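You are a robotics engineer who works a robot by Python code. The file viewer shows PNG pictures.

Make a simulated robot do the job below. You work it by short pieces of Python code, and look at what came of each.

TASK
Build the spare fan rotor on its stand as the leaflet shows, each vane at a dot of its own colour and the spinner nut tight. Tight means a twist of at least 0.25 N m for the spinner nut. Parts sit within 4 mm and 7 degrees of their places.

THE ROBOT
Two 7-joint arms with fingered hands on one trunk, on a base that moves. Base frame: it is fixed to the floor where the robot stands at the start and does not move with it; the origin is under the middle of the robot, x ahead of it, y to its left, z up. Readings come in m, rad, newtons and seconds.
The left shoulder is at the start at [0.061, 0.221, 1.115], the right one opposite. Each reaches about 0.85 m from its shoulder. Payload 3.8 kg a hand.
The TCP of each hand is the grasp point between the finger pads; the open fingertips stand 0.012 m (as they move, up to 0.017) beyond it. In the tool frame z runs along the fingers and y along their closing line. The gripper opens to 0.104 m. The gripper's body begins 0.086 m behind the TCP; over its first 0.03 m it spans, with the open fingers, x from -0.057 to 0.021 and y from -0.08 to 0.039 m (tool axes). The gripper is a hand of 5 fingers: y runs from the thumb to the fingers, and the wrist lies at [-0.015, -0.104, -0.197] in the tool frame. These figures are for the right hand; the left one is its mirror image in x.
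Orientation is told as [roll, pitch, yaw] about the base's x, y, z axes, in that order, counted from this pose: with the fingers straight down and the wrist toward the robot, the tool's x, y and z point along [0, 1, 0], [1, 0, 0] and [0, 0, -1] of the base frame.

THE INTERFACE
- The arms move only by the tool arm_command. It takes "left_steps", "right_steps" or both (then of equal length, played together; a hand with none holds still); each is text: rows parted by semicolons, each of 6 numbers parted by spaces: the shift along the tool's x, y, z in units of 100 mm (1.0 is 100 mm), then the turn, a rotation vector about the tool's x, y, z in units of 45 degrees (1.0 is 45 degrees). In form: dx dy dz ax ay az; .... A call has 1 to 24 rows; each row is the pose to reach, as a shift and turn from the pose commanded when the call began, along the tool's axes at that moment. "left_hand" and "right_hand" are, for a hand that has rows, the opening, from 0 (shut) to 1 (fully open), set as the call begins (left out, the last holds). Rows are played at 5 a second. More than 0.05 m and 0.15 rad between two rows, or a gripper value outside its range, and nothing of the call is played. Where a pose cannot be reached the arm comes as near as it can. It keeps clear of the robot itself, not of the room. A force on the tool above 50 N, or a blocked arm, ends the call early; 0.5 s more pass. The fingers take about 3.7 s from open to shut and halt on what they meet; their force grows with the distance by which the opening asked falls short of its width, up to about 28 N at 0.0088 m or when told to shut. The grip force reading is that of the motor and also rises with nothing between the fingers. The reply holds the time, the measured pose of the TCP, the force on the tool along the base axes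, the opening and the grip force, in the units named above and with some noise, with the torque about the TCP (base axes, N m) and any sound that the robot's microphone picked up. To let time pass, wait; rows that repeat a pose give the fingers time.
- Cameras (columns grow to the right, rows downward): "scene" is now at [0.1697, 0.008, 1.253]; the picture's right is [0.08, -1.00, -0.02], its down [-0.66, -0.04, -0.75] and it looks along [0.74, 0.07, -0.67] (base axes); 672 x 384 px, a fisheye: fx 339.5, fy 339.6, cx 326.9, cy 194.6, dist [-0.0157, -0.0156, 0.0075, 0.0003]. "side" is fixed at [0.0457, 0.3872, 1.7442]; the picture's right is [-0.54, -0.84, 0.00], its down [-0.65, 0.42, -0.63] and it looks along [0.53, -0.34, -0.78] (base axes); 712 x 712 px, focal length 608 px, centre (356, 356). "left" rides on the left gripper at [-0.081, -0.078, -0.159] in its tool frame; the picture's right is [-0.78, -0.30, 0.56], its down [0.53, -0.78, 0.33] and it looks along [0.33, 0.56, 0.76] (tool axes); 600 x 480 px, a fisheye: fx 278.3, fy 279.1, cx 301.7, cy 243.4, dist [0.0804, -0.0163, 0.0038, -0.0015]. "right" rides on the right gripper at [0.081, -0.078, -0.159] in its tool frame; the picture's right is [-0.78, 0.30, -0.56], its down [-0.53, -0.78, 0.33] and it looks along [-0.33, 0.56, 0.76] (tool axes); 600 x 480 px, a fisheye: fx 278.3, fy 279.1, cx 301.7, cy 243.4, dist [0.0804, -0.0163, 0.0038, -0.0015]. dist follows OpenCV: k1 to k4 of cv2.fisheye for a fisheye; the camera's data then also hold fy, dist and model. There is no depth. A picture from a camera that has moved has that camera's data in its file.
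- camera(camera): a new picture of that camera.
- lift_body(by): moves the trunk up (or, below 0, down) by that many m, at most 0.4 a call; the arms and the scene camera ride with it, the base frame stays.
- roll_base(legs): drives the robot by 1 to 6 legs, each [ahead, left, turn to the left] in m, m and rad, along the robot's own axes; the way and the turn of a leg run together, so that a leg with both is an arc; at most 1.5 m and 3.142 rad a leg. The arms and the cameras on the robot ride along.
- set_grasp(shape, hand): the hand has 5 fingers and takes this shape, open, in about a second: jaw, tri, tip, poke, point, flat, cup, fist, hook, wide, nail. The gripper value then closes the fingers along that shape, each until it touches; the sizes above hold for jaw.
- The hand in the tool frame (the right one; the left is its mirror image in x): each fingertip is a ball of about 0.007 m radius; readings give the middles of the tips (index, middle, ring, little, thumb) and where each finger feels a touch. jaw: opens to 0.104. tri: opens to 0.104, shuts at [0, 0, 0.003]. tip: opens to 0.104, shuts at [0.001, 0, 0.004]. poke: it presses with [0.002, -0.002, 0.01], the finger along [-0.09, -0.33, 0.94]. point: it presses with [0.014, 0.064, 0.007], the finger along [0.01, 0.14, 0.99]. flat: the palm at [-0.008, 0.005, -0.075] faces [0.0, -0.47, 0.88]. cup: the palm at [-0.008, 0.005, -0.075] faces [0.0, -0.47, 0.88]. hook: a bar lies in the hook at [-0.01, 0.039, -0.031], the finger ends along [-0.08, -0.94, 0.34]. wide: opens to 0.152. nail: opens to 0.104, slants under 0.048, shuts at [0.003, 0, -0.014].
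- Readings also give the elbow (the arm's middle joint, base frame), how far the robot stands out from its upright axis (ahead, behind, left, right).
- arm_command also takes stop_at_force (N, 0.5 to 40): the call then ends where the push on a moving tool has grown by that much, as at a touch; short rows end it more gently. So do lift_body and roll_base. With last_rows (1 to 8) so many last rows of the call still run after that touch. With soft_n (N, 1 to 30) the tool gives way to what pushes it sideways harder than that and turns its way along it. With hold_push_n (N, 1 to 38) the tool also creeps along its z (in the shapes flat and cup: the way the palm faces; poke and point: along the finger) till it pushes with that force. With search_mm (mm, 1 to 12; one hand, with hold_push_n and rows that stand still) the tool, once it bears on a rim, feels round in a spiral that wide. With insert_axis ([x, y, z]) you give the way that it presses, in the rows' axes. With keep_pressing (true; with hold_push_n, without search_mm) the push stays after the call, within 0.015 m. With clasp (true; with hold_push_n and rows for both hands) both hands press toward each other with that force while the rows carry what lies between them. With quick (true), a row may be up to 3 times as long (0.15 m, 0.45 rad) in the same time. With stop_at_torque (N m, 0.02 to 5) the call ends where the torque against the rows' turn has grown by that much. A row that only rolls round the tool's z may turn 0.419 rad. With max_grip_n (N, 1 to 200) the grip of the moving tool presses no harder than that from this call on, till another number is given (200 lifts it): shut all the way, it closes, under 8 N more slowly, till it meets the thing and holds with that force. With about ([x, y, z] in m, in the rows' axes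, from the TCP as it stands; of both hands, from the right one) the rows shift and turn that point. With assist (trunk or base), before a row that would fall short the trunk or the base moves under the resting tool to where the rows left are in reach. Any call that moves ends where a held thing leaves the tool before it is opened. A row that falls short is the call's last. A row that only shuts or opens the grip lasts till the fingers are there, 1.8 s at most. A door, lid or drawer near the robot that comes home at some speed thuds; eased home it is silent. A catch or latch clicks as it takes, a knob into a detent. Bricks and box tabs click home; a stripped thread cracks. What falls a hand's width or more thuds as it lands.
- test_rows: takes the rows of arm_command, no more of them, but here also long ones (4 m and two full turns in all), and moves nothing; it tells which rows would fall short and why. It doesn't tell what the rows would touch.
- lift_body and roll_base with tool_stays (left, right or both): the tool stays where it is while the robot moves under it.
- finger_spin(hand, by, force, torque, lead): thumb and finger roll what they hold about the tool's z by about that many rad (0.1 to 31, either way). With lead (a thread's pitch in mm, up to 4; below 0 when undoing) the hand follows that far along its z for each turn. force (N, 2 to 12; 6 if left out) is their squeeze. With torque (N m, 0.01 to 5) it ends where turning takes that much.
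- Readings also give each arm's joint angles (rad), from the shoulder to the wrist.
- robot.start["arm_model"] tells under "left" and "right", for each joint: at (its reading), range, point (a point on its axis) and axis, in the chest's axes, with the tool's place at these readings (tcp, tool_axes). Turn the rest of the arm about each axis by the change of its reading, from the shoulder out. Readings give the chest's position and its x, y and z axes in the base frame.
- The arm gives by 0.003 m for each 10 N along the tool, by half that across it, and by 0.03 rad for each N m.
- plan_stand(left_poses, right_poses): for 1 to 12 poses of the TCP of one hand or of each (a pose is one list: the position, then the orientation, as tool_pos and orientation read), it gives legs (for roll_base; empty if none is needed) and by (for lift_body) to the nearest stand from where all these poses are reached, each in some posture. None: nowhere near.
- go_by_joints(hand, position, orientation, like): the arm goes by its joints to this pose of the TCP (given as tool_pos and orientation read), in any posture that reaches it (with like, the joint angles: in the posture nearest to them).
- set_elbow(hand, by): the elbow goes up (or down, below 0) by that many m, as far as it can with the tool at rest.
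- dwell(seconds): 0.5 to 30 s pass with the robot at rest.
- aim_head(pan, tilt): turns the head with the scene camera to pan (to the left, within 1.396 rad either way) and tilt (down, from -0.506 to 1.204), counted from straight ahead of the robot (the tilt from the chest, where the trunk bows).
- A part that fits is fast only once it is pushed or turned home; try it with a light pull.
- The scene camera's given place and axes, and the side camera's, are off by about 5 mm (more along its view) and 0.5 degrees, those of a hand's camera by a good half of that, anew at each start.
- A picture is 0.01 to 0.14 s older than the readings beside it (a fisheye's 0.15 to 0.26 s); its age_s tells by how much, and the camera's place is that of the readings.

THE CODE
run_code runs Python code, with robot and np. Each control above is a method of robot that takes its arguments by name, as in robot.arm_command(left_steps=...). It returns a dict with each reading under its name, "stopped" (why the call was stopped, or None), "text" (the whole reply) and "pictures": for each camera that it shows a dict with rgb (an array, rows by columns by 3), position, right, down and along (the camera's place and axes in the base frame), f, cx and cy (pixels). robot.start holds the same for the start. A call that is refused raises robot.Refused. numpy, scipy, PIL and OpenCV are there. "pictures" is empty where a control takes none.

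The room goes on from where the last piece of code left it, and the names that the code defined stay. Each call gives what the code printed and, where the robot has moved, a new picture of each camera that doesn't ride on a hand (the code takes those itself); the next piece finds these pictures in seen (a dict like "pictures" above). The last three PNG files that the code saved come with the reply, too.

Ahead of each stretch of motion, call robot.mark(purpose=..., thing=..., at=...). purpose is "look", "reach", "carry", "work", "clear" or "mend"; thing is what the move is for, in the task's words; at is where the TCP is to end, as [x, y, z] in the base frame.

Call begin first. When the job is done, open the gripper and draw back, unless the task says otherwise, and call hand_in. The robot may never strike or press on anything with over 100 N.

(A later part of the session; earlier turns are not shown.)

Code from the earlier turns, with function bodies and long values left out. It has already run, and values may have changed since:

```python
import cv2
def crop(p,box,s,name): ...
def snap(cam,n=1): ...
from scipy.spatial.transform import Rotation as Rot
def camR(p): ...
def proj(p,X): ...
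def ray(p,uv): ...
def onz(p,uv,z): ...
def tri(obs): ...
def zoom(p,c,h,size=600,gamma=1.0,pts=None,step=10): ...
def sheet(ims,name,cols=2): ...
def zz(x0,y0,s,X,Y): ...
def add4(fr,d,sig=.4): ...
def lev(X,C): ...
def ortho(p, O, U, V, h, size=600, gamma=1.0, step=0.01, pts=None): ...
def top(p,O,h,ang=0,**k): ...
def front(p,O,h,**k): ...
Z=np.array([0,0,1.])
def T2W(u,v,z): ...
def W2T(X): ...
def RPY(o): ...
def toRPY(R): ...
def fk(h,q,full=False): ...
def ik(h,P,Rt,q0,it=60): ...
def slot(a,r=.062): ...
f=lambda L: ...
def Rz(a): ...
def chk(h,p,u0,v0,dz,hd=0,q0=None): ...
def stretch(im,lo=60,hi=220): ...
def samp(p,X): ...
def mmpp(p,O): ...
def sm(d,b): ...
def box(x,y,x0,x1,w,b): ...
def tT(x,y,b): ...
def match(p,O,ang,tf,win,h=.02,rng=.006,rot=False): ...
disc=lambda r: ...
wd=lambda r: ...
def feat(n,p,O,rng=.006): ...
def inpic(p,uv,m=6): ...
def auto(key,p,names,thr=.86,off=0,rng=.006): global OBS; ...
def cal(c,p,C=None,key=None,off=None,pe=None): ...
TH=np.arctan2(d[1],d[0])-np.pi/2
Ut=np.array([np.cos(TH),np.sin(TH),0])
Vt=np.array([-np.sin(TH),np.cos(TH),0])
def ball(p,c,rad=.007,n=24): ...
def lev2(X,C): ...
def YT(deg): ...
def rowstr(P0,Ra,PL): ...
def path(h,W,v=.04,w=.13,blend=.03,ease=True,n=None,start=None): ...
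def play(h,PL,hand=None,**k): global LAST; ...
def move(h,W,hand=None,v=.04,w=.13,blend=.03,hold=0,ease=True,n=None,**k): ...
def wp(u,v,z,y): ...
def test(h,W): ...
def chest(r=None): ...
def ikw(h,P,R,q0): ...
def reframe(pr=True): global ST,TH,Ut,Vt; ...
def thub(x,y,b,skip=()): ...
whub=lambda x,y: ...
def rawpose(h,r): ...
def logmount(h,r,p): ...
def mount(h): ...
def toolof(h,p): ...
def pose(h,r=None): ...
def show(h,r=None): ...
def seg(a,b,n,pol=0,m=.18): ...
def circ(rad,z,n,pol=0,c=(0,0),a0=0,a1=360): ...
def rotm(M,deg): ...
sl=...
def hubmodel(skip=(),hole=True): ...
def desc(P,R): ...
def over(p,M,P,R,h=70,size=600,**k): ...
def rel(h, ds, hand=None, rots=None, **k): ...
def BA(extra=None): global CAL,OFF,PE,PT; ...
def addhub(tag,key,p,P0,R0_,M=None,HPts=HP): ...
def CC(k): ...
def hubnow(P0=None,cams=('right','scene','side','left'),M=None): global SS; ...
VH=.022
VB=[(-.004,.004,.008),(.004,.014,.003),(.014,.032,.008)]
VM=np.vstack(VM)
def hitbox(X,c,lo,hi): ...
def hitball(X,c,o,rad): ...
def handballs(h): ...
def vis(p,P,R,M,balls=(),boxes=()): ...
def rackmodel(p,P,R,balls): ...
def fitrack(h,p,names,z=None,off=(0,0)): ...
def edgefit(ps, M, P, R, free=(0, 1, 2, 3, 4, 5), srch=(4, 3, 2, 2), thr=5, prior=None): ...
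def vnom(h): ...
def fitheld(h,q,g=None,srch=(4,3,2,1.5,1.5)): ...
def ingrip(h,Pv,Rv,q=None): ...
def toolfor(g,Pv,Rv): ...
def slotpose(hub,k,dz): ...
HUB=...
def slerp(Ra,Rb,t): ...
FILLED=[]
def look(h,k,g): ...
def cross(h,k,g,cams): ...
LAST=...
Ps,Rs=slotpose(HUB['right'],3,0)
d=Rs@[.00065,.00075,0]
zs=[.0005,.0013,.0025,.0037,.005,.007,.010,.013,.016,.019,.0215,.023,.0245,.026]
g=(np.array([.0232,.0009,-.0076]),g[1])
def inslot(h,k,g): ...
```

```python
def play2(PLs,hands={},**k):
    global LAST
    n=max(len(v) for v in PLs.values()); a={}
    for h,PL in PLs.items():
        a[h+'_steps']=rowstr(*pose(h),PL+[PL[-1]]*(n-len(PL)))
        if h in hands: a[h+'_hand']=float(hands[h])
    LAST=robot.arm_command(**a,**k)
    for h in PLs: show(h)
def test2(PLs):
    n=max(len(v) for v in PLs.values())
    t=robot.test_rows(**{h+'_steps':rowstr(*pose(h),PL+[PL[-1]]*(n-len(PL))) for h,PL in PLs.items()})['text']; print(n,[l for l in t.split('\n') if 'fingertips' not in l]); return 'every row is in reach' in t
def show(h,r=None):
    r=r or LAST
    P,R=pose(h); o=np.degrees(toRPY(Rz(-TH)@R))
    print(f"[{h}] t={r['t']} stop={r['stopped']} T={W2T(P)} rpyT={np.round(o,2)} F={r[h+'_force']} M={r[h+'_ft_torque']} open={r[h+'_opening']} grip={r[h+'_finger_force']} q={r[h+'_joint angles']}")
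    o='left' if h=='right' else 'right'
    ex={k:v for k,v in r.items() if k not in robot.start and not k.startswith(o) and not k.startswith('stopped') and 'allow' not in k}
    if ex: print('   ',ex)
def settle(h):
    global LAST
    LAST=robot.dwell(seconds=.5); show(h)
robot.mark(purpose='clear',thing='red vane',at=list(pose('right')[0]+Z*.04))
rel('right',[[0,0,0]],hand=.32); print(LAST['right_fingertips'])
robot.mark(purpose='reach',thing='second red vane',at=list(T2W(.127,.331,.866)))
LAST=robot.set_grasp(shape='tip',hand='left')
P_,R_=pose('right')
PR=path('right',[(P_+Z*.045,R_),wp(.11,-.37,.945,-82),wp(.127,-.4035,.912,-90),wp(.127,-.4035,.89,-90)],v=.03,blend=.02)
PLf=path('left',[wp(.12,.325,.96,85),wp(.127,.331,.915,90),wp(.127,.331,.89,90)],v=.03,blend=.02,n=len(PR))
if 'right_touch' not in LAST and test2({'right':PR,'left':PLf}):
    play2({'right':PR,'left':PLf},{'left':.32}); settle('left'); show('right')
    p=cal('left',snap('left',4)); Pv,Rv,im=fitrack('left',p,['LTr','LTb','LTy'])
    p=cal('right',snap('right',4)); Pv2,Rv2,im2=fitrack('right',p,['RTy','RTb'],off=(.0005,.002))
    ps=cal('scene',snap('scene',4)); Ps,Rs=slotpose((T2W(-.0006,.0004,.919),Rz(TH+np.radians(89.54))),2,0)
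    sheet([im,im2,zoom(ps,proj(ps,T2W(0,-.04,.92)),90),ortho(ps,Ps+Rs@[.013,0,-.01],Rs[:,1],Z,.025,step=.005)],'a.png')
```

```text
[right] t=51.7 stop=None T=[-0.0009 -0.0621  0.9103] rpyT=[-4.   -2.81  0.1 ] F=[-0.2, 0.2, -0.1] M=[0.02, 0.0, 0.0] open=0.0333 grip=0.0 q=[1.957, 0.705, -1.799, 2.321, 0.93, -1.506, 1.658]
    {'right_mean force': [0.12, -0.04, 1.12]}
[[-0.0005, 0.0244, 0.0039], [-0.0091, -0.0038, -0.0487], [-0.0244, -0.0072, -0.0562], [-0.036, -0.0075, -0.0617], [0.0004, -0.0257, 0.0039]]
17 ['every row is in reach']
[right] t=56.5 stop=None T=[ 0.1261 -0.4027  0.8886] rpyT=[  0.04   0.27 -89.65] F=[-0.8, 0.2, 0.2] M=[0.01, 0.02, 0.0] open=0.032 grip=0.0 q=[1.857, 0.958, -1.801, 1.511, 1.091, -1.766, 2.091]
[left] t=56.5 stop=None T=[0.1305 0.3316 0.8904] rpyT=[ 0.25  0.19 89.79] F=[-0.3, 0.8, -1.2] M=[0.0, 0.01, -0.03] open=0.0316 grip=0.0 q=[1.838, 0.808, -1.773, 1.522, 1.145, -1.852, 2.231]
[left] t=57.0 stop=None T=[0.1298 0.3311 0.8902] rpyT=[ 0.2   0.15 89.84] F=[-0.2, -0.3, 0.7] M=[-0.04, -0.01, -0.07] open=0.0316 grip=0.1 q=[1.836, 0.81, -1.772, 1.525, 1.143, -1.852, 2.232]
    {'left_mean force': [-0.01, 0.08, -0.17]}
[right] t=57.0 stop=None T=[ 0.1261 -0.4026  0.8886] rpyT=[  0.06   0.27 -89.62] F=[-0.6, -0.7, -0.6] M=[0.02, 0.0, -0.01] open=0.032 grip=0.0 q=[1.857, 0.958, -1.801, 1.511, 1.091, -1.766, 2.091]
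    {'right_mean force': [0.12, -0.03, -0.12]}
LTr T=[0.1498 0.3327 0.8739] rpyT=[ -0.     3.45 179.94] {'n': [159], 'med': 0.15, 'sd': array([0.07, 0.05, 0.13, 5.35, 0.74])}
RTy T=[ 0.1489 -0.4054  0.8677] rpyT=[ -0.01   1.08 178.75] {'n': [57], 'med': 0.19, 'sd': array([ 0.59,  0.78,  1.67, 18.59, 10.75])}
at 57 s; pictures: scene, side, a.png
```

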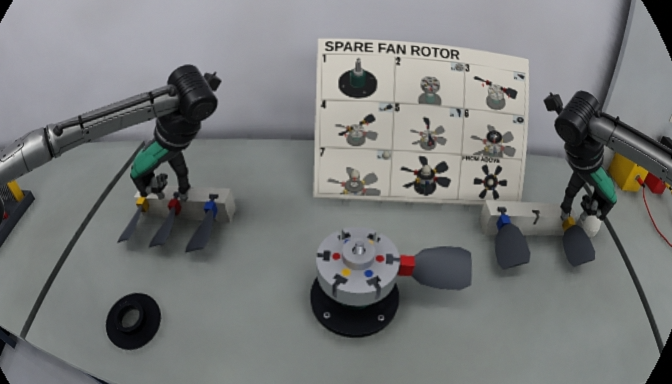

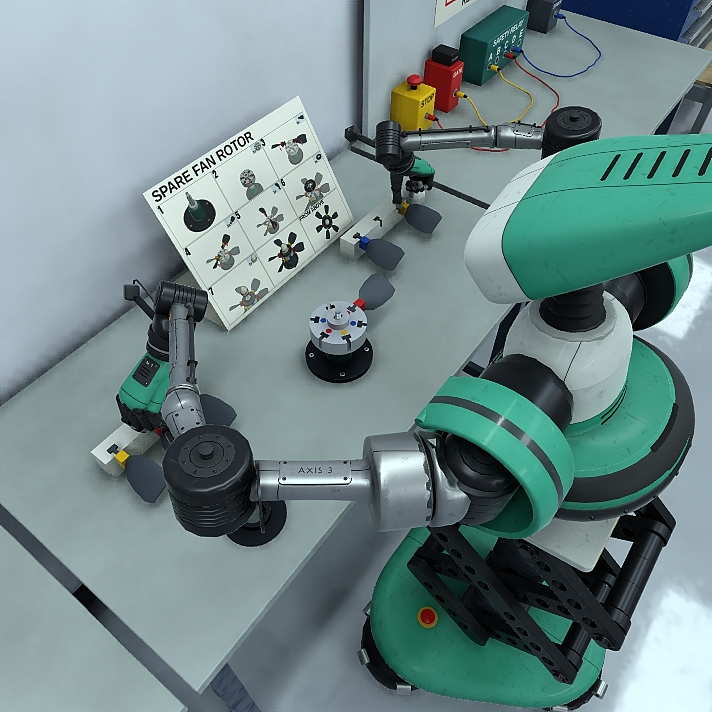

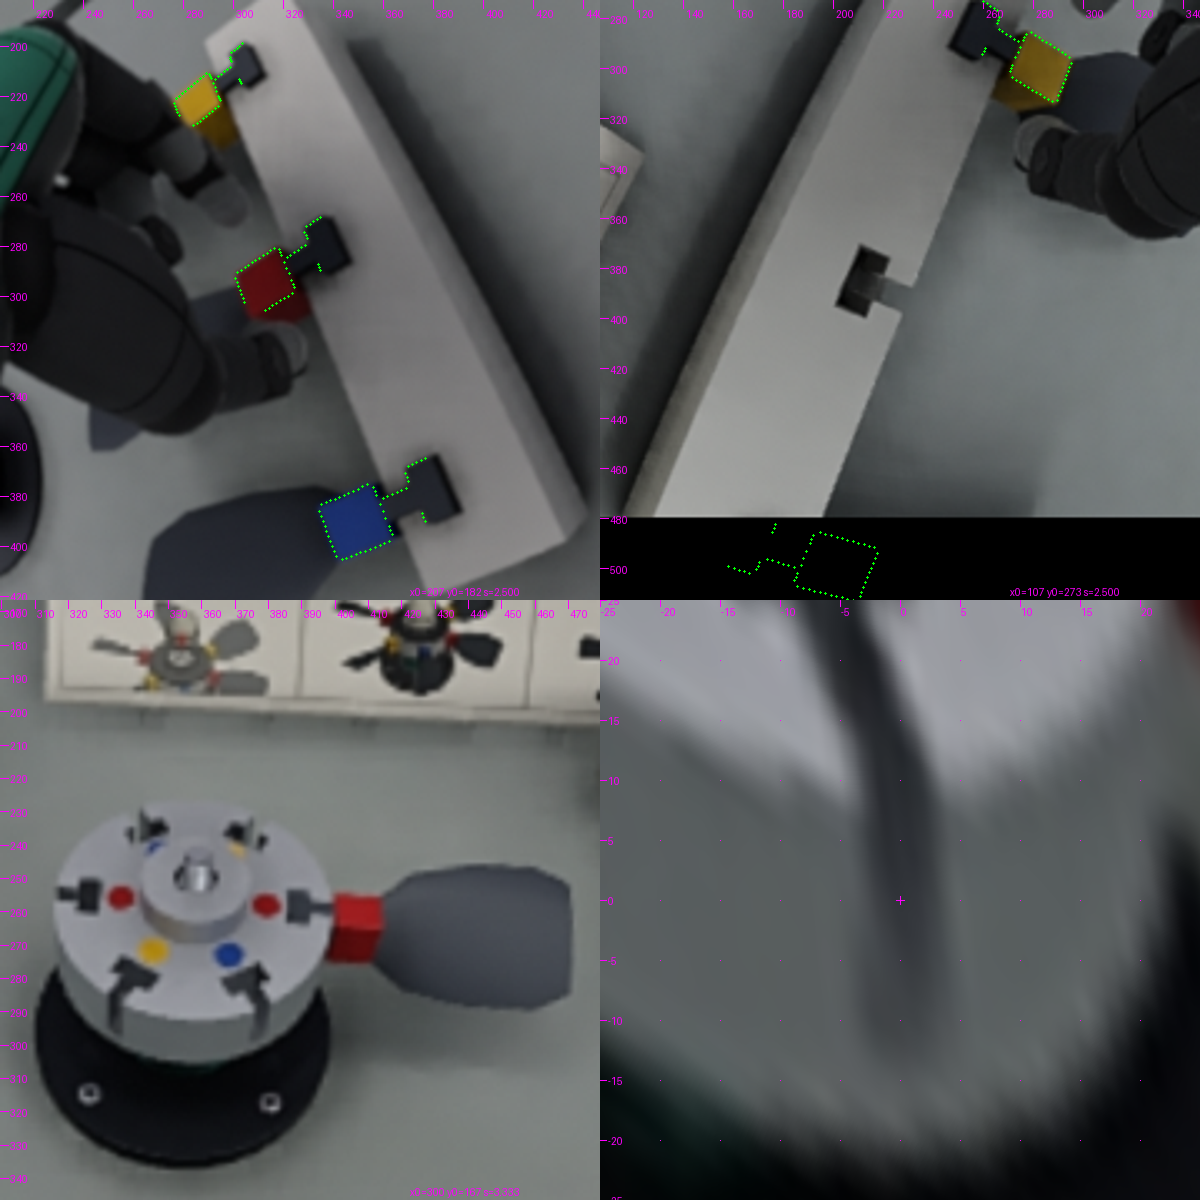

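```python
FILLED=[3]
def fitrack(h,p,names,z=None,off=(0,0)):
    Bl=handballs(h); Rv=Rz(TH+np.pi)@Rot.from_euler('y',3.6,degrees=True).as_matrix(); P0=PT[names[0]]*[1,1,0]+Z*(z or .8745)+off[0]*Ut+off[1]*Vt; Ms=[]
    for n in names:
        dy=-np.round((PT[n]-PT[names[0]])@Vt/.075)*.075; M=rackmodel(p,P0+Rv@[0,dy,0],Rv,Bl).copy(); M[:,1]+=dy; Ms.append(M)
    M=np.vstack(Ms); P2,R2,i=edgefit([p],M,P0,Rv,(0,1) if z else (0,1,2,5),srch=(4,3,2,1.5,1.5),thr=3); print(names[0],desc(P2,R2),i)
    return P2,R2,over(p,M,P2,R2,120 if len(names)>1 else 50,step=20)
Pv2,Rv2,im2=fitrack('right',cal('right',snap('right',4)),['RTy'],z=.875,off=(.0005,.002))
def grasppose(h,Pv,Rv):
    Rg=YT(-90 if h=='right' else 90); return Pv+Rv@[.0235,0,-.0105]-Rg@[0,0,.003],Rg
GL=grasppose('left',Pv,Rv); GR=grasppose('right',Pv2,Rv2); print(W2T(GL[0]),W2T(GR[0]))
robot.mark(purpose='reach',thing='second red vane and first yellow vane',at=list(GL[0]))
def down(h,G): return path(h,[(G[0]+Z*.014,G[1]),G],v=.01,blend=.005,n=4)
play2({'left':down('left',GL),'right':down('right',GR)},{'left':.25,'right':.25})
print(LAST['left_fingertips'],LAST['right_fingertips'])
eL=W2T(pose('left')[0])-W2T(GL[0]); eR=W2T(pose('right')[0])-W2T(GR[0]); print(eL,eR)
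if LAST['stopped'] is None and max(abs(eL).max(),abs(eR).max())<.002:
    play2({'left':[pose('left')],'right':[pose('right')]},{'left':0,'right':0})
sheet([zoom(snap(h,2),(300,290),60,gamma=.7) for h in('left','right')],'a.png')
```

```text
RTy T=[ 0.1516 -0.402   0.875 ] rpyT=[   0.     3.6 -180. ] {'n': [57], 'med': 0.22, 'sd': array([0.07, 0.08])}
[0.1269 0.3328 0.865 ] [ 0.1288 -0.402   0.866 ]
[left] t=58.2 stop=None T=[0.1265 0.3334 0.8645] rpyT=[-0.34 -0.48 89.83] F=[0.0, -0.4, -0.1] M=[0.01, 0.0, -0.04] open=0.0223 grip=0.2 q=[1.817, 0.817, -1.819, 1.543, 1.129, -1.803, 2.274]
[right] t=58.2 stop=None T=[ 0.1297 -0.4043  0.8676] rpyT=[ -0.    -0.2  -90.17] F=[-0.2, 0.8, -0.6] M=[0.02, 0.03, -0.01] open=0.0242 grip=0.1 q=[1.843, 0.934, -1.847, 1.482, 1.093, -1.723, 2.122]
[[0.0004, 0.0205, 0.0046], [0.0088, -0.0038, -0.0472], [0.0249, -0.0066, -0.055], [0.0373, -0.0079, -0.0626], [0.0, -0.0205, 0.0031]] [[0.0003, 0.0196, 0.0042], [-0.0091, -0.0043, -0.0467], [-0.0244, -0.0072, -0.0562], [-0.0366, -0.008, -0.0618], [-0.0001, -0.0207, 0.0029]]
[-0.0004  0.0007 -0.0005] [ 0.0009 -0.0023  0.0015]
at 58 s; pictures: scene, side, a.png
```

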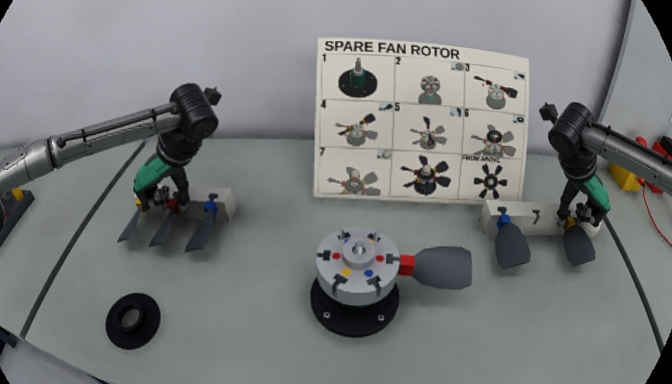

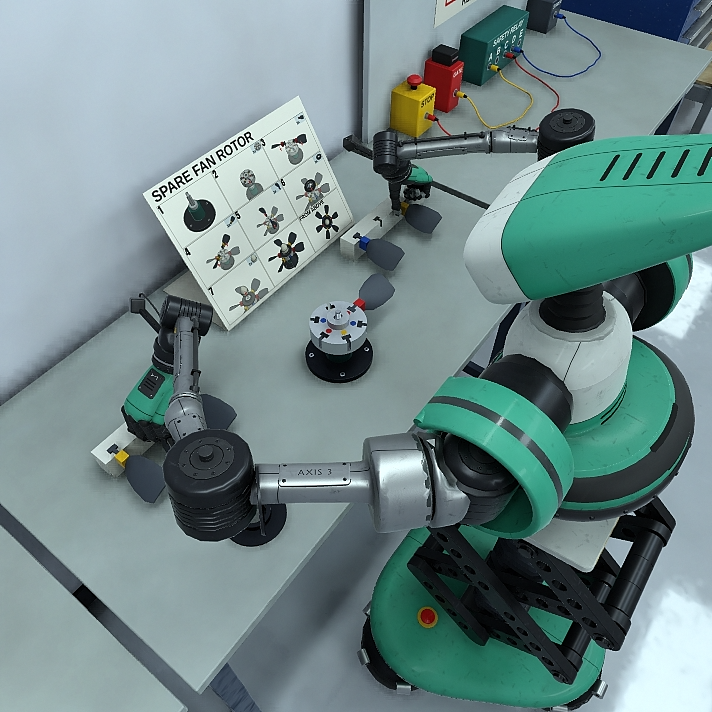

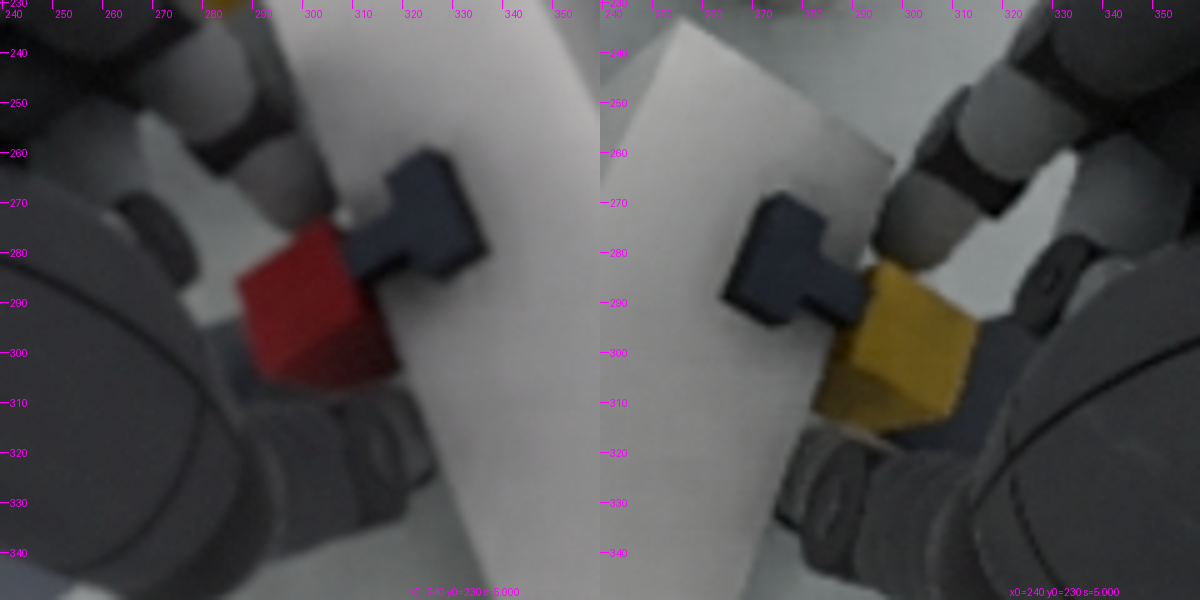

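```python
P_,R_=pose('right'); tgt=(P_-.0013*Ut+.0012*Vt-.0014*Z,R_)
play2({'left':[pose('left')]*4,'right':[tgt]*4},{'left':0,'right':0})
if min(LAST['left_finger_force'],LAST['right_finger_force'])<24:
    play2({'left':[pose('left')],'right':[pose('right')]},{'left':0,'right':0})
def gripok(h):
    t=LAST.get(h+'_touch'); return bool(t and t[0] and t[4] and LAST[h+'_finger_force']>22 and .012<t[0][1]-t[4][1]<.021)
GRIP={}
def up(h):
    P_,R_=pose(h); return [(P_+Z*z,R_) for z in(.003,.008,.013,.018,.023,.028,.033)]
if gripok('left') and gripok('right'):
    robot.mark(purpose='carry',thing='second red vane and first yellow vane',at=list(T2W(0,.062,.911)))
    play2({h:up(h) for h in('left','right')},stop_at_force=12)
    ims=[]
    for h in('left','right'):
        q=snap(h,6); Pv,Rv,im=fitheld(h,q); GRIP[h]=ingrip(h,Pv,Rv,q); ims.append(im)
    sheet(ims,'a.png')
```

```text
[left] t=59.6 stop=None T=[0.126  0.3327 0.8665] rpyT=[-0.42 -0.35 89.91] F=[0.4, -0.8, -0.5] M=[0.04, 0.0, -0.02] open=0.0066 grip=27.7 q=[1.817, 0.817, -1.817, 1.543, 1.129, -1.805, 2.274]
    {'left_mean force': [-0.02, -0.65, 0.07], 'left_touch': [[-0.0017, 0.007, 0.0039], None, None, None, [-0.0002, -0.0089, 0.0029]]}
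[right] t=59.6 stop=None T=[ 0.1283 -0.4028  0.8658] rpyT=[  0.04  -0.27 -90.18] F=[-0.4, -0.8, 0.3] M=[-0.02, 0.02, 0.01] open=0.0087 grip=28.1 q=[1.84, 0.935, -1.847, 1.491, 1.091, -1.724, 2.129]
    {'right_mean force': [0.23, -0.53, 0.36], 'right_touch': [[0.0007, 0.0092, 0.0042], None, None, None, [-0.0003, -0.0073, 0.0018]]}
[left] t=61.5 stop=None T=[0.1262 0.3342 0.8988] rpyT=[-0.36 -0.34 89.8 ] F=[-0.8, 0.8, -0.3] M=[-0.01, 0.0, -0.03] open=0.0066 grip=27.5 q=[1.861, 0.826, -1.784, 1.555, 1.147, -1.862, 2.241]
    {'left_touch': [[-0.0011, 0.0078, 0.0041], None, None, None, [0.0, -0.008, 0.0026]]}
[right] t=61.5 stop=None T=[ 0.1258 -0.4022  0.9   ] rpyT=[  0.04  -0.17 -90.15] F=[0.5, 0.5, -1.0] M=[0.01, -0.05, 0.0] open=0.0086 grip=27.8 q=[1.885, 0.949, -1.812, 1.508, 1.101, -1.787, 2.094]
    {'right_touch': [[0.001, 0.0098, 0.0039], None, None, None, [-0.0003, -0.0077, 0.0017]]}
vane T=[0.1487 0.3349 0.9051] rpyT=[  1.83   3.17 178.16] {'n': [119], 'med': 0.16, 'sd': array([0.19, 0.28, 0.5 , 6.25, 4.42, 4.53])} in tool [-0.0225  0.0008 -0.0062]
vane T=[ 0.1485 -0.4037  0.907 ] rpyT=[  -3.03    4.12 -179.82] {'n': [130], 'med': 0.18, 'sd': array([0.22, 0.29, 0.55, 7.44, 5.39, 4.75])} in tool [ 0.0227  0.0015 -0.0071]
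at 62 s; pictures: scene, side, a.png
```

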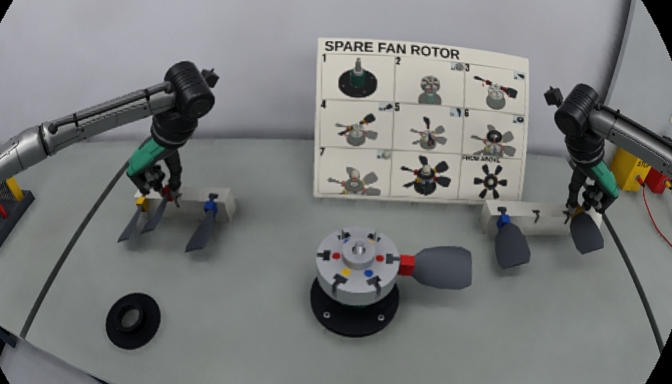

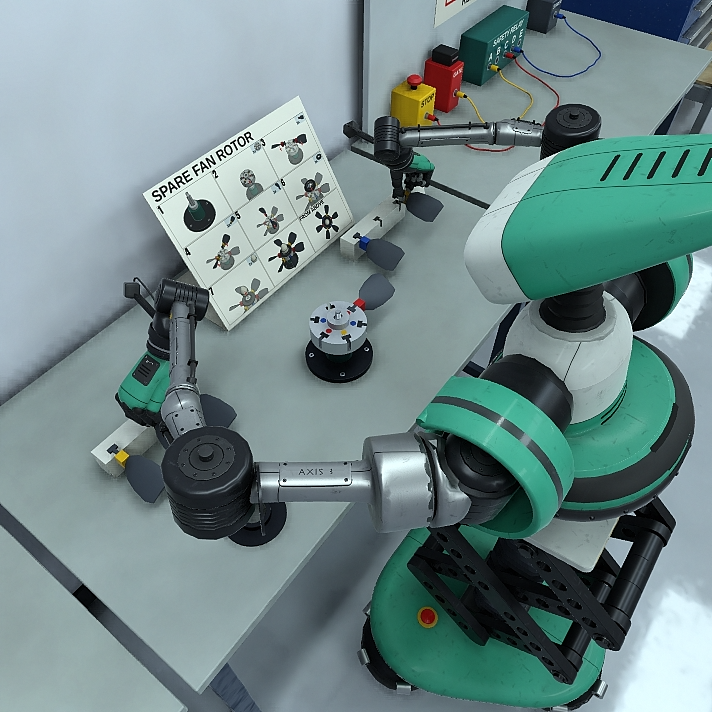

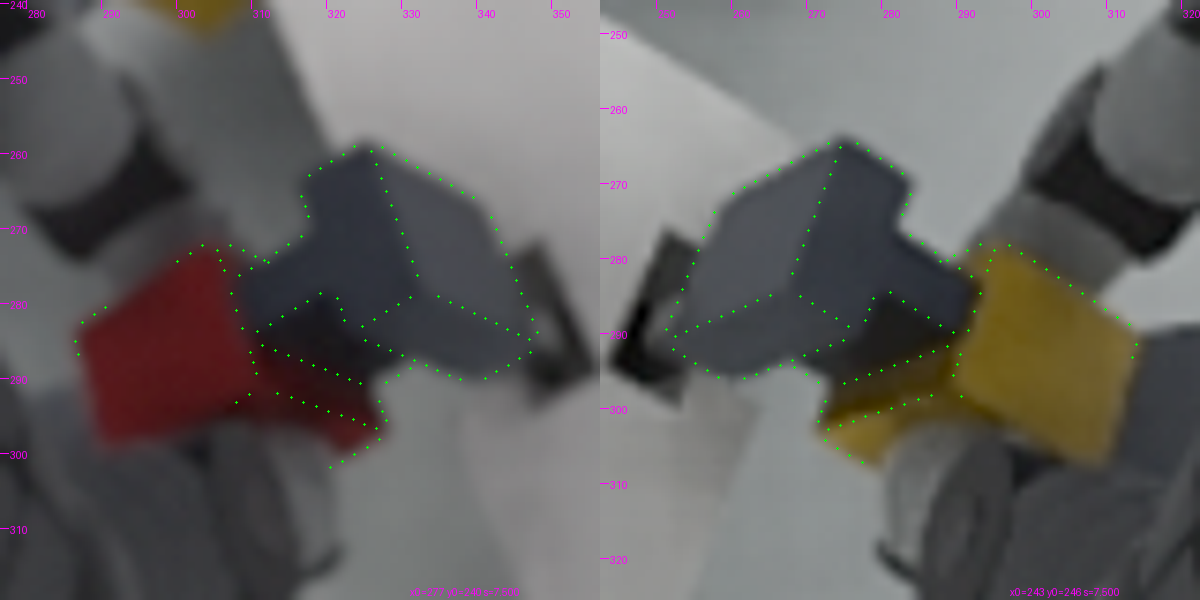

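```python
def carrypath(h,k,hover=.008,n=None,extra=0.):
    Hp,Hr=toolfor(GRIP[h],*slotpose(HUB[h],k,VH+hover)); P_,R_=pose(h); sv=1 if h=='right' else -1
    return path(h,[(P_+Z*(.04+extra)-Ut*.015+sv*Vt*.015,slerp(R_,Hr,.06)),(Hp+Z*(.02+extra)-sv*Vt*.012,Hr),(Hp,Hr)],v=.035,w=.14,blend=.022,n=n)
def look(h,k,cams=None):
    global ERR
    q=snap(h,5); p=cal(h,q); Pv,Rv,im=fitheld(h,q,GRIP[h],srch=(3,2,1.5,1.5)); Bl=handballs(h); hub=HUB[h]
    HB=Bl+[(hub[0]+Z*.006,.02)]+[(Pv+Rv@[x,0,z],.011) for x in(0,.01,.02,.03) for z in(-.004,-.018)]
    M=vis(p,*hub,hubmodel(hole=False),HB)
    Ph,Rh,i=edgefit([p],M,*hub,(0,1,2,5),srch=(6,4,3,2,2),thr=3); print('hub',desc(Ph,Rh),i); HUB[h]=(Ph,Rh)
    Ps,Rs=slotpose((Ph,Rh),k,0)
    def rep(t,Pv,Rv): print(t,'top',np.round((Pv-Ps)@Rs*1e3,2),'bottom',np.round((Pv+Rv@[0,0,-VH]-Ps)@Rs*1e3,2),'rot',np.round(np.degrees(Rot.from_matrix(Rs.T@Rv).as_rotvec()),2))
    rep('own',Pv,Rv); ps=[p];Ms=[vis(p,Pv,Rv,VM,Bl,VB)]; ims=[over(p,M,Ph,Rh,85,400,gamma=.8,step=50)]
    for c in cams or ('scene','side'):
        pc=cal(c,snap(c,5)); P2,R2,i=edgefit([pc],vis(pc,Ph,Rh,hubmodel(hole=False),HB),Ph,Rh,(0,1),srch=(3,2,2)); print(c,(P2-Ph)*1e3,i['n'],i['med'])
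        pc['position']=pc['position']+Ph-P2; Mc=vis(pc,Pv,Rv,VM,Bl,VB)
        if i['med']<.33 and len(Mc)>40: ps.append(pc); Ms.append(Mc)
    P3,R3,i=edgefit(ps,Ms,Pv,Rv,srch=(1.5,1.5,1.2),thr=1.5,prior=np.array([.002,.002,.002,.05,.05,.05])); rep('joint',P3,R3); print(i)
    sheet(ims+[over(a,b,P3,R3,40 if a is p else 25,400,gamma=.6) for a,b in zip(ps,Ms)],'a.png')
    return ingrip(h,Pv,Rv,q),ingrip(h,P3,R3,q)
robot.mark(purpose='carry',thing='second red vane',at=list(T2W(0,.062,.911)))
PL=carrypath('left',0)
if test2({'left':PL}):
    play('left',PL); settle('left'); go,gj=look('left',0)
```

```text
14 ['every row is in reach']
[left] t=64.8 stop=None T=[-0.0006  0.0617  0.9444] rpyT=[ 2.42 -2.27  1.63] F=[1.0, -0.4, 0.3] M=[-0.04, -0.01, -0.01] open=0.0066 grip=28.1 q=[1.995, 0.707, -1.714, 2.309, 1.037, -1.541, 1.644]
    {'left_touch': [[-0.0018, 0.008, 0.0042], None, None, None, [0.0002, -0.009, 0.0034]]}
[left] t=65.3 stop=None T=[-0.0003  0.0618  0.9442] rpyT=[ 2.38 -2.25  1.65] F=[0.0, -0.5, -0.1] M=[-0.01, 0.0, 0.0] open=0.0066 grip=28.5 q=[1.993, 0.709, -1.714, 2.309, 1.037, -1.541, 1.644]
    {'left_mean force': [0.06, -0.52, -0.1], 'left_touch': [[-0.0015, 0.0075, 0.0037], None, None, None, [0.0008, -0.0076, 0.0033]]}
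vane T=[0.0016 0.0388 0.9496] rpyT=[-0.46  0.88 91.07] {'n': [111], 'med': 0.23, 'sd': array([0.28, 0.22, 0.47, 5.52, 5.34, 6.65])} in tool [-0.0229  0.0014 -0.0064]
hub T=[0.0009 0.0024 0.9192] rpyT=[ 0.    0.   89.53] {'n': [205], 'med': 0.15, 'sd': array([0.06, 0.04, 0.13, 0.95])}
own top [-2.59 -0.44 30.4 ] bottom [-2.92 -0.63  8.41] rot [-0.47  0.88  1.55]
scene [-1.2089 -2.4168  0.    ] [189] 0.2
side [-1.2124 -2.0907  0.    ] [120] 0.12
joint top [-3.23  0.19 31.6 ] bottom [-3.45  0.02  9.6 ] rot [-0.44  0.57  1.74]
{'n': [117, 87, 56], 'med': 0.28, 'sd': array([0.11, 0.08, 0.17, 5.03, 4.49, 4.84])}
at 65 s; pictures: scene, side, a.png
```

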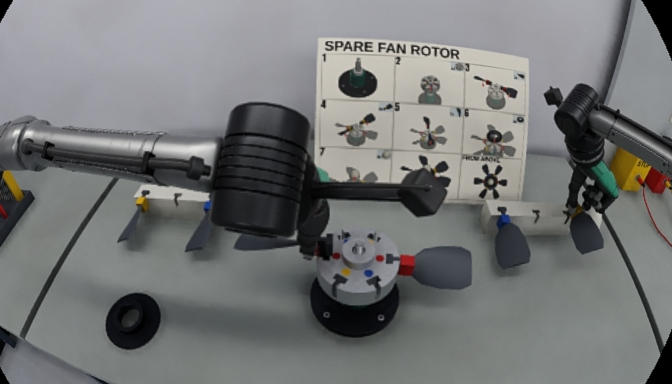

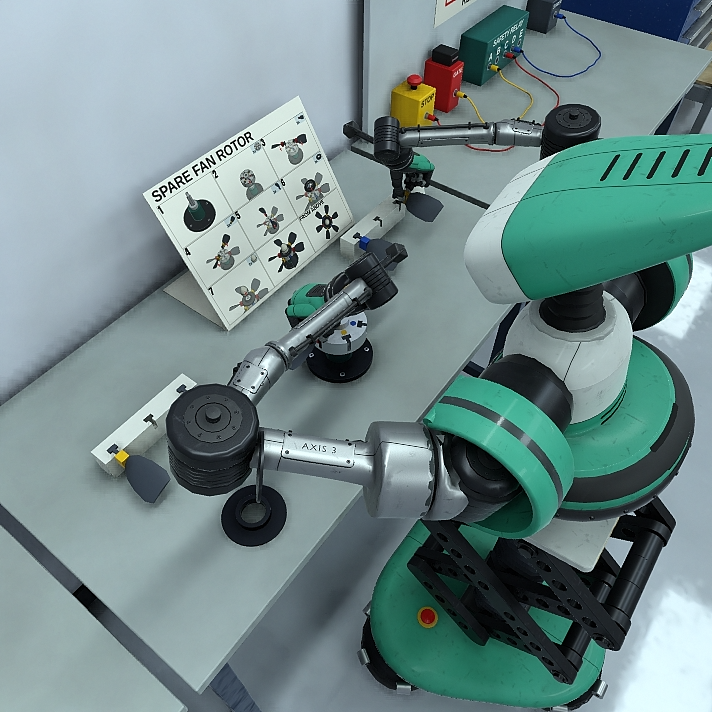

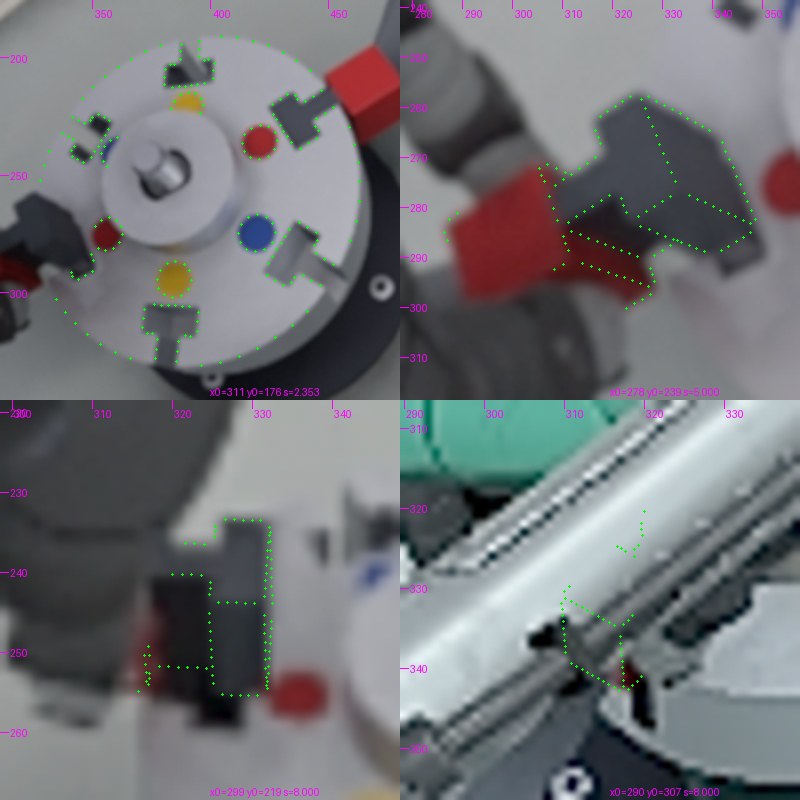

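```python
def blendg(h,go,gj,wj=.75):
    c=np.array([0,0,-VH/2]); m=(go[0]+go[1]@c)*(1-wj)+(gj[0]+gj[1]@c)*wj; R=slerp(GRIP[h][1],gj[1],.5); return m-R@c,R
def insert(h,k,g,bias=(0,0)):
    P_,R_=pose(h); Ps,Rs=slotpose(HUB[h],k,0); z0=(P_+R_@g[0]-Ps)[2]-VH
    zs=[z0-(z0-.0025)*t for t in(.35,.75,1)]+[.001,-.0005,-.0025,-.006,-.0105,-.015,-.019,-.022,-.024,-.0252,-.0262,-.0272]
    PL=[]
    for i,z in enumerate(zs):
        Pt,Rt=toolfor(g,Ps+Rs@[*bias,0]+Z*(VH+z),Rs)
        if i==0: Pt=Pt+(P_-Pt)*[.25,.25,0]
        PL.append((Pt,Rt))
    play(h,PL,stop_at_force=3.5); return inslot(h,k,g)
g=blendg('left',go,gj); insert('left',0,g)
```

```text
[left] t=67.3 stop=stopped in row 8 (left hand): the force on the tool changed by as much as was asked; the commanded pose now lies on the row's line, as far along as the tool got T=[0.0009 0.0639 0.9355] rpyT=[ 2.93 -1.76  0.38] F=[-0.1, 0.0, 0.2] M=[-0.01, -0.02, 0.0] open=0.0066 grip=27.9 q=[1.974, 0.721, -1.728, 2.311, 1.016, -1.52, 1.618]
    {'left_touch': [[-0.0006, 0.008, 0.004], None, None, None, [0.0, -0.0082, 0.0032]]}
hub T=[0.0018 0.0017 0.9199] rpyT=[ 0.    0.   89.44] [175] 0.16
by grip [-0.45  0.3  21.69]
by picture [ 0.85 -0.34 21.36] [0.42 2.42 0.16] [89] 0.19
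at 67 s; pictures: scene, side, a.png
```

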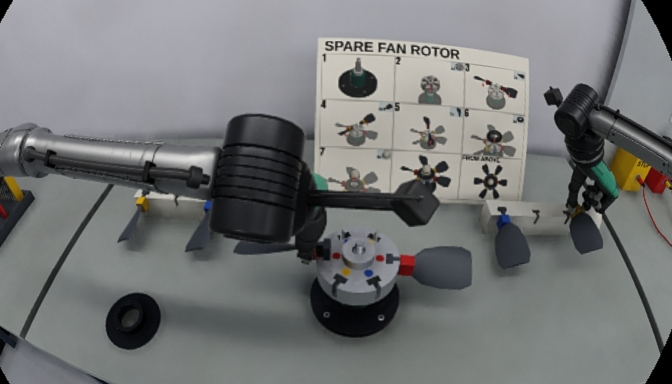

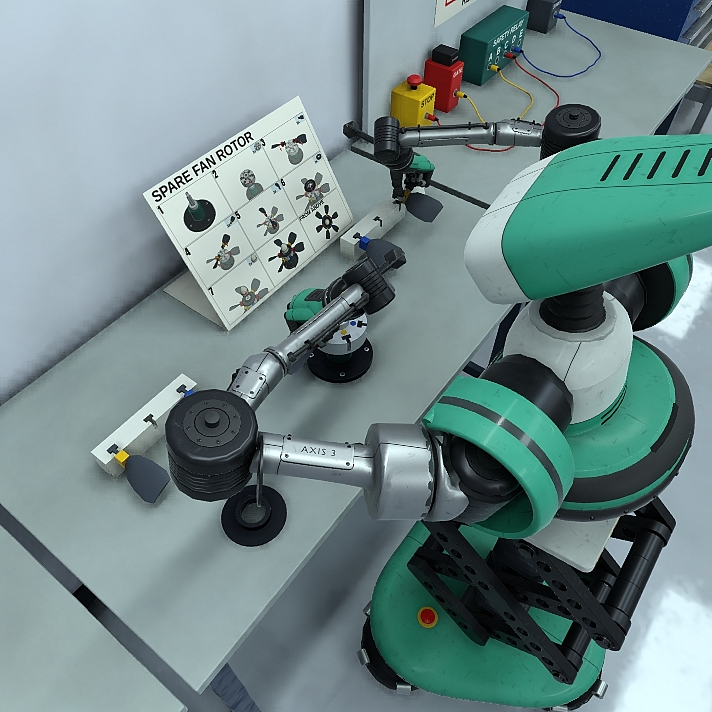

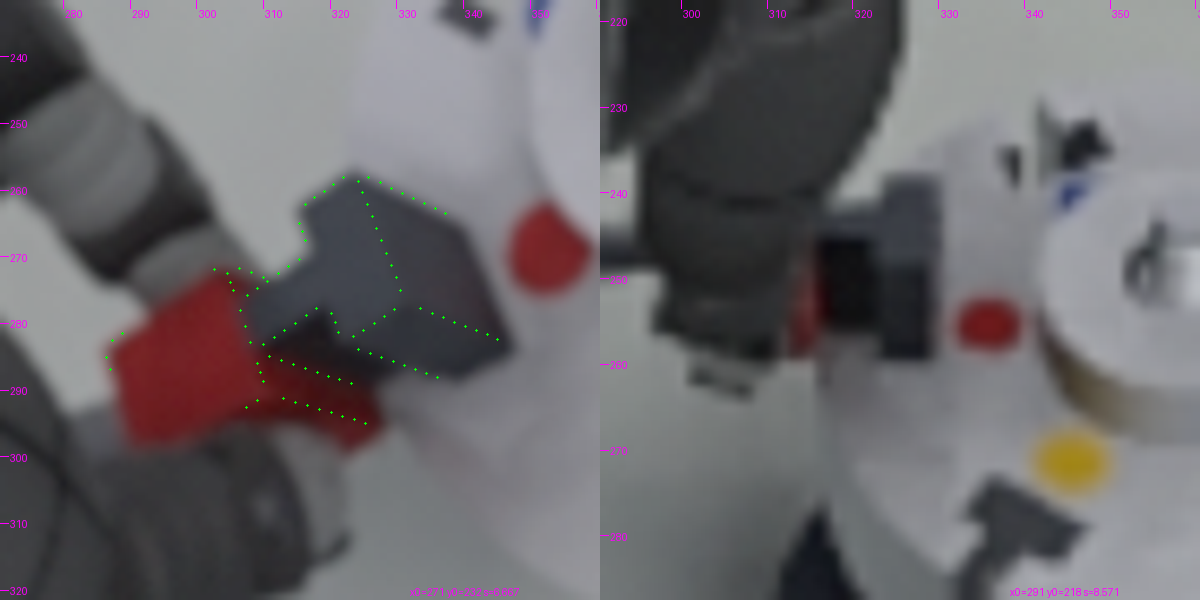

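```python
settle('left'); GRIP['left']=g; go,gj=look('left',0,('scene',))
Ps,Rs=slotpose(HUB['left'],0,0)
p=cal('left',snap('left',6)); ps=cal('scene',snap('scene',6)); P2,R2,i=edgefit([ps],hubmodel(skip=[0],hole=False),*HUB['left'],(0,1)); ps['position']=ps['position']+HUB['left'][0]-P2
pts=HUB['left'][0]+sl[:,:3]@HUB['left'][1].T
sheet([top(p,Ps,.02,np.degrees(TH),step=.005,pts=pts,gamma=.6),top(ps,Ps,.02,np.degrees(TH),step=.005,pts=pts,gamma=.6)],'b.png')
```

```text
[left] t=67.9 stop=None T=[0.001  0.0639 0.9355] rpyT=[ 2.94 -1.75  0.37] F=[-0.8, 0.7, 2.7] M=[-0.04, 0.01, -0.01] open=0.0066 grip=27.9 q=[1.974, 0.721, -1.728, 2.311, 1.016, -1.52, 1.618]
    {'left_mean force': [-0.38, 0.58, 1.98], 'left_touch': [[-0.0005, 0.0072, 0.0045], None, None, None, [0.0, -0.0086, 0.0034]]}
vane T=[0.0028 0.0414 0.9411] rpyT=[ 0.29  1.6  90.33] {'n': [122], 'med': 0.17, 'sd': array([0.28, 0.21, 0.47, 5.18, 4.46, 4.98])} in tool [-0.0222  0.0018 -0.0067]
hub T=[0.0021 0.0017 0.9197] rpyT=[ 0.    0.   89.43] {'n': [195], 'med': 0.16, 'sd': array([0.06, 0.04, 0.13, 1.01])}
own top [ 0.71 -0.26 21.36] bottom [ 0.09 -0.16 -0.63] rot [0.27 1.6  0.9 ]
scene [-2.8968 -2.2378  0.    ] [183] 0.18
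joint top [-0.93  1.52 24.45] bottom [-1.06  1.36  2.45] rot [-0.42  0.35  1.95]
{'n': [115, 89], 'med': 0.24, 'sd': array([0.15, 0.12, 0.22, 5.52, 6.05, 5.68])}
at 68 s; pictures: scene, side, a.png, b.png
```

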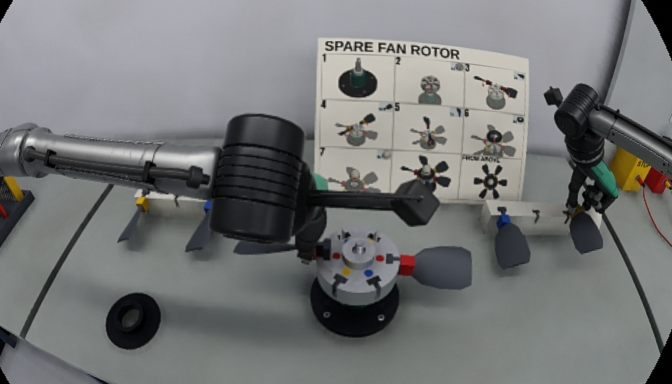

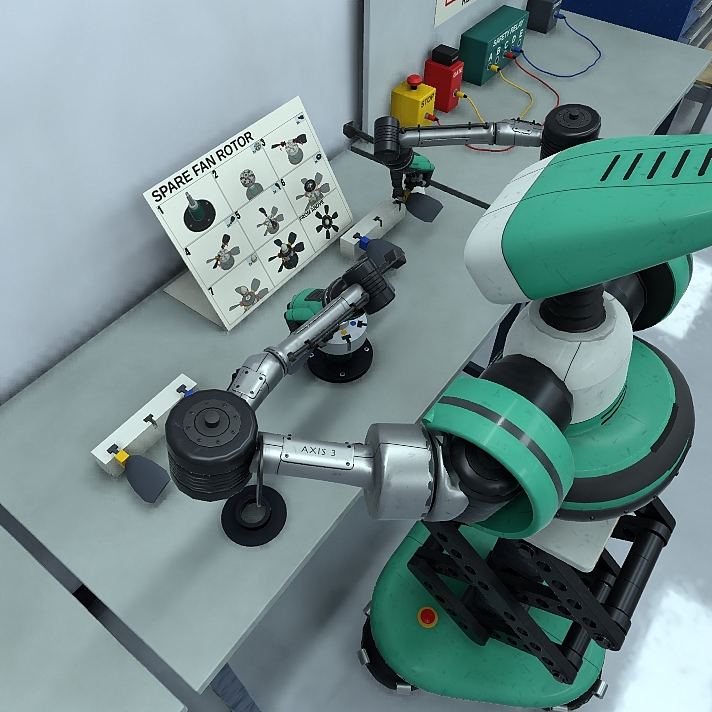

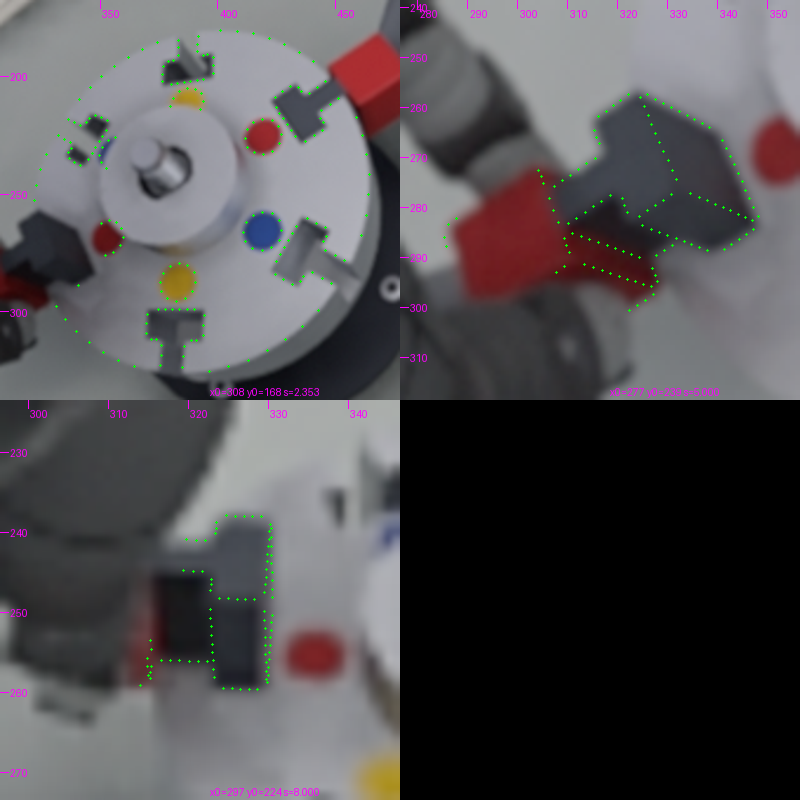

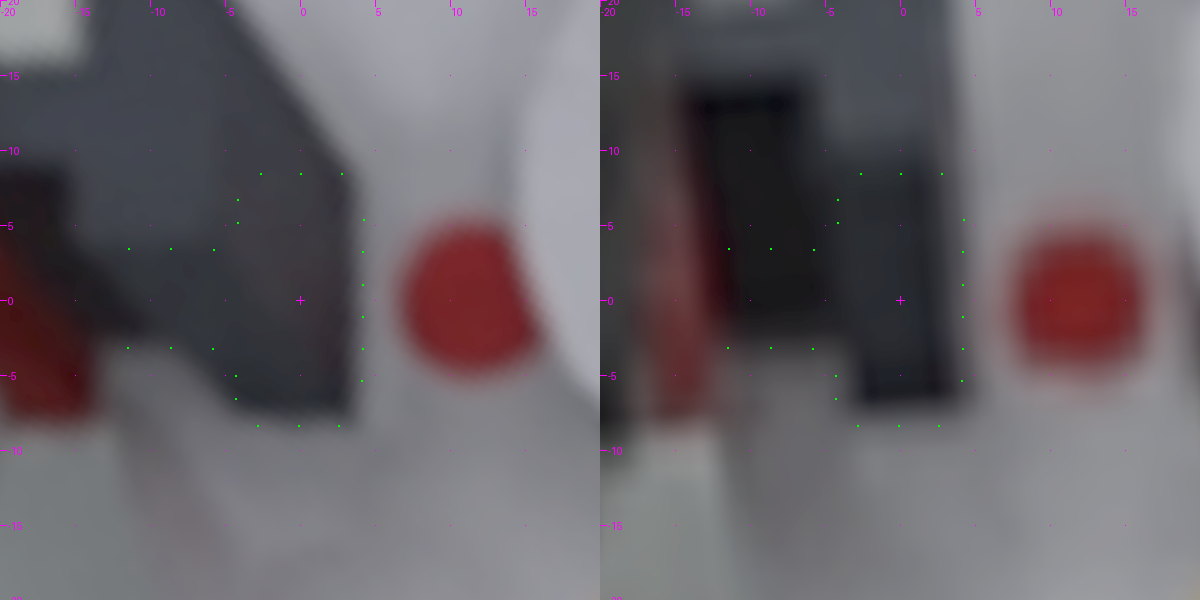

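```python
def ease_in(h,k,g,rot,d0=(0,0),rad=.0005,push=2):
    P_,R_=pose(h); Ps,Rs=slotpose(HUB[h],k,0); Bt=P_+R_@(g[0]+g[1]@[0,0,-VH]); PL=[]
    W=[(0,0),(0,0),(1,0),(0,-1),(-1,0),(0,1),(0,0),(0,0)]
    for i,w in enumerate(W):
        dR=cv2.Rodrigues(Rs@np.radians(rot)*min(1,(i+1)/2))[0]
        PL.append((Bt+dR@(P_-Bt)+Rs@[d0[0]+rad*w[0],d0[1]+rad*w[1],0],dR@R_))
    play(h,PL,hold_push_n=push,insert_axis=[float(x) for x in R_.T@-Z])
robot.mark(purpose='work',thing='second red vane',at=list(T2W(0,.063,.911)))
ease_in('left',0,go,np.array([-.1,-1.3,-1.0]),(.0002,-.00015))
inslot('left',0,go)
```

```text
[left] t=69.6 stop=None T=[0.0004 0.0643 0.9333] rpyT=[ 4.29 -2.04 -0.56] F=[1.2, 1.6, 1.0] M=[-0.03, -0.07, 0.03] open=0.006 grip=28.9 q=[1.976, 0.709, -1.735, 2.309, 1.005, -1.529, 1.602]
    {'left_touch': [[-0.0003, 0.0078, 0.0044], None, None, None, [-0.0002, -0.0082, 0.003]]}
hub T=[0.0009 0.0019 0.9191] rpyT=[ 0.    0.   89.58] [173] 0.16
by grip [ 0.76 -0.63 19.23]
by picture [ 1.06 -0.47 19.99] [ 0.03  2.08 -0.33] [79] 0.14
at 70 s; pictures: scene, side, a.png
```

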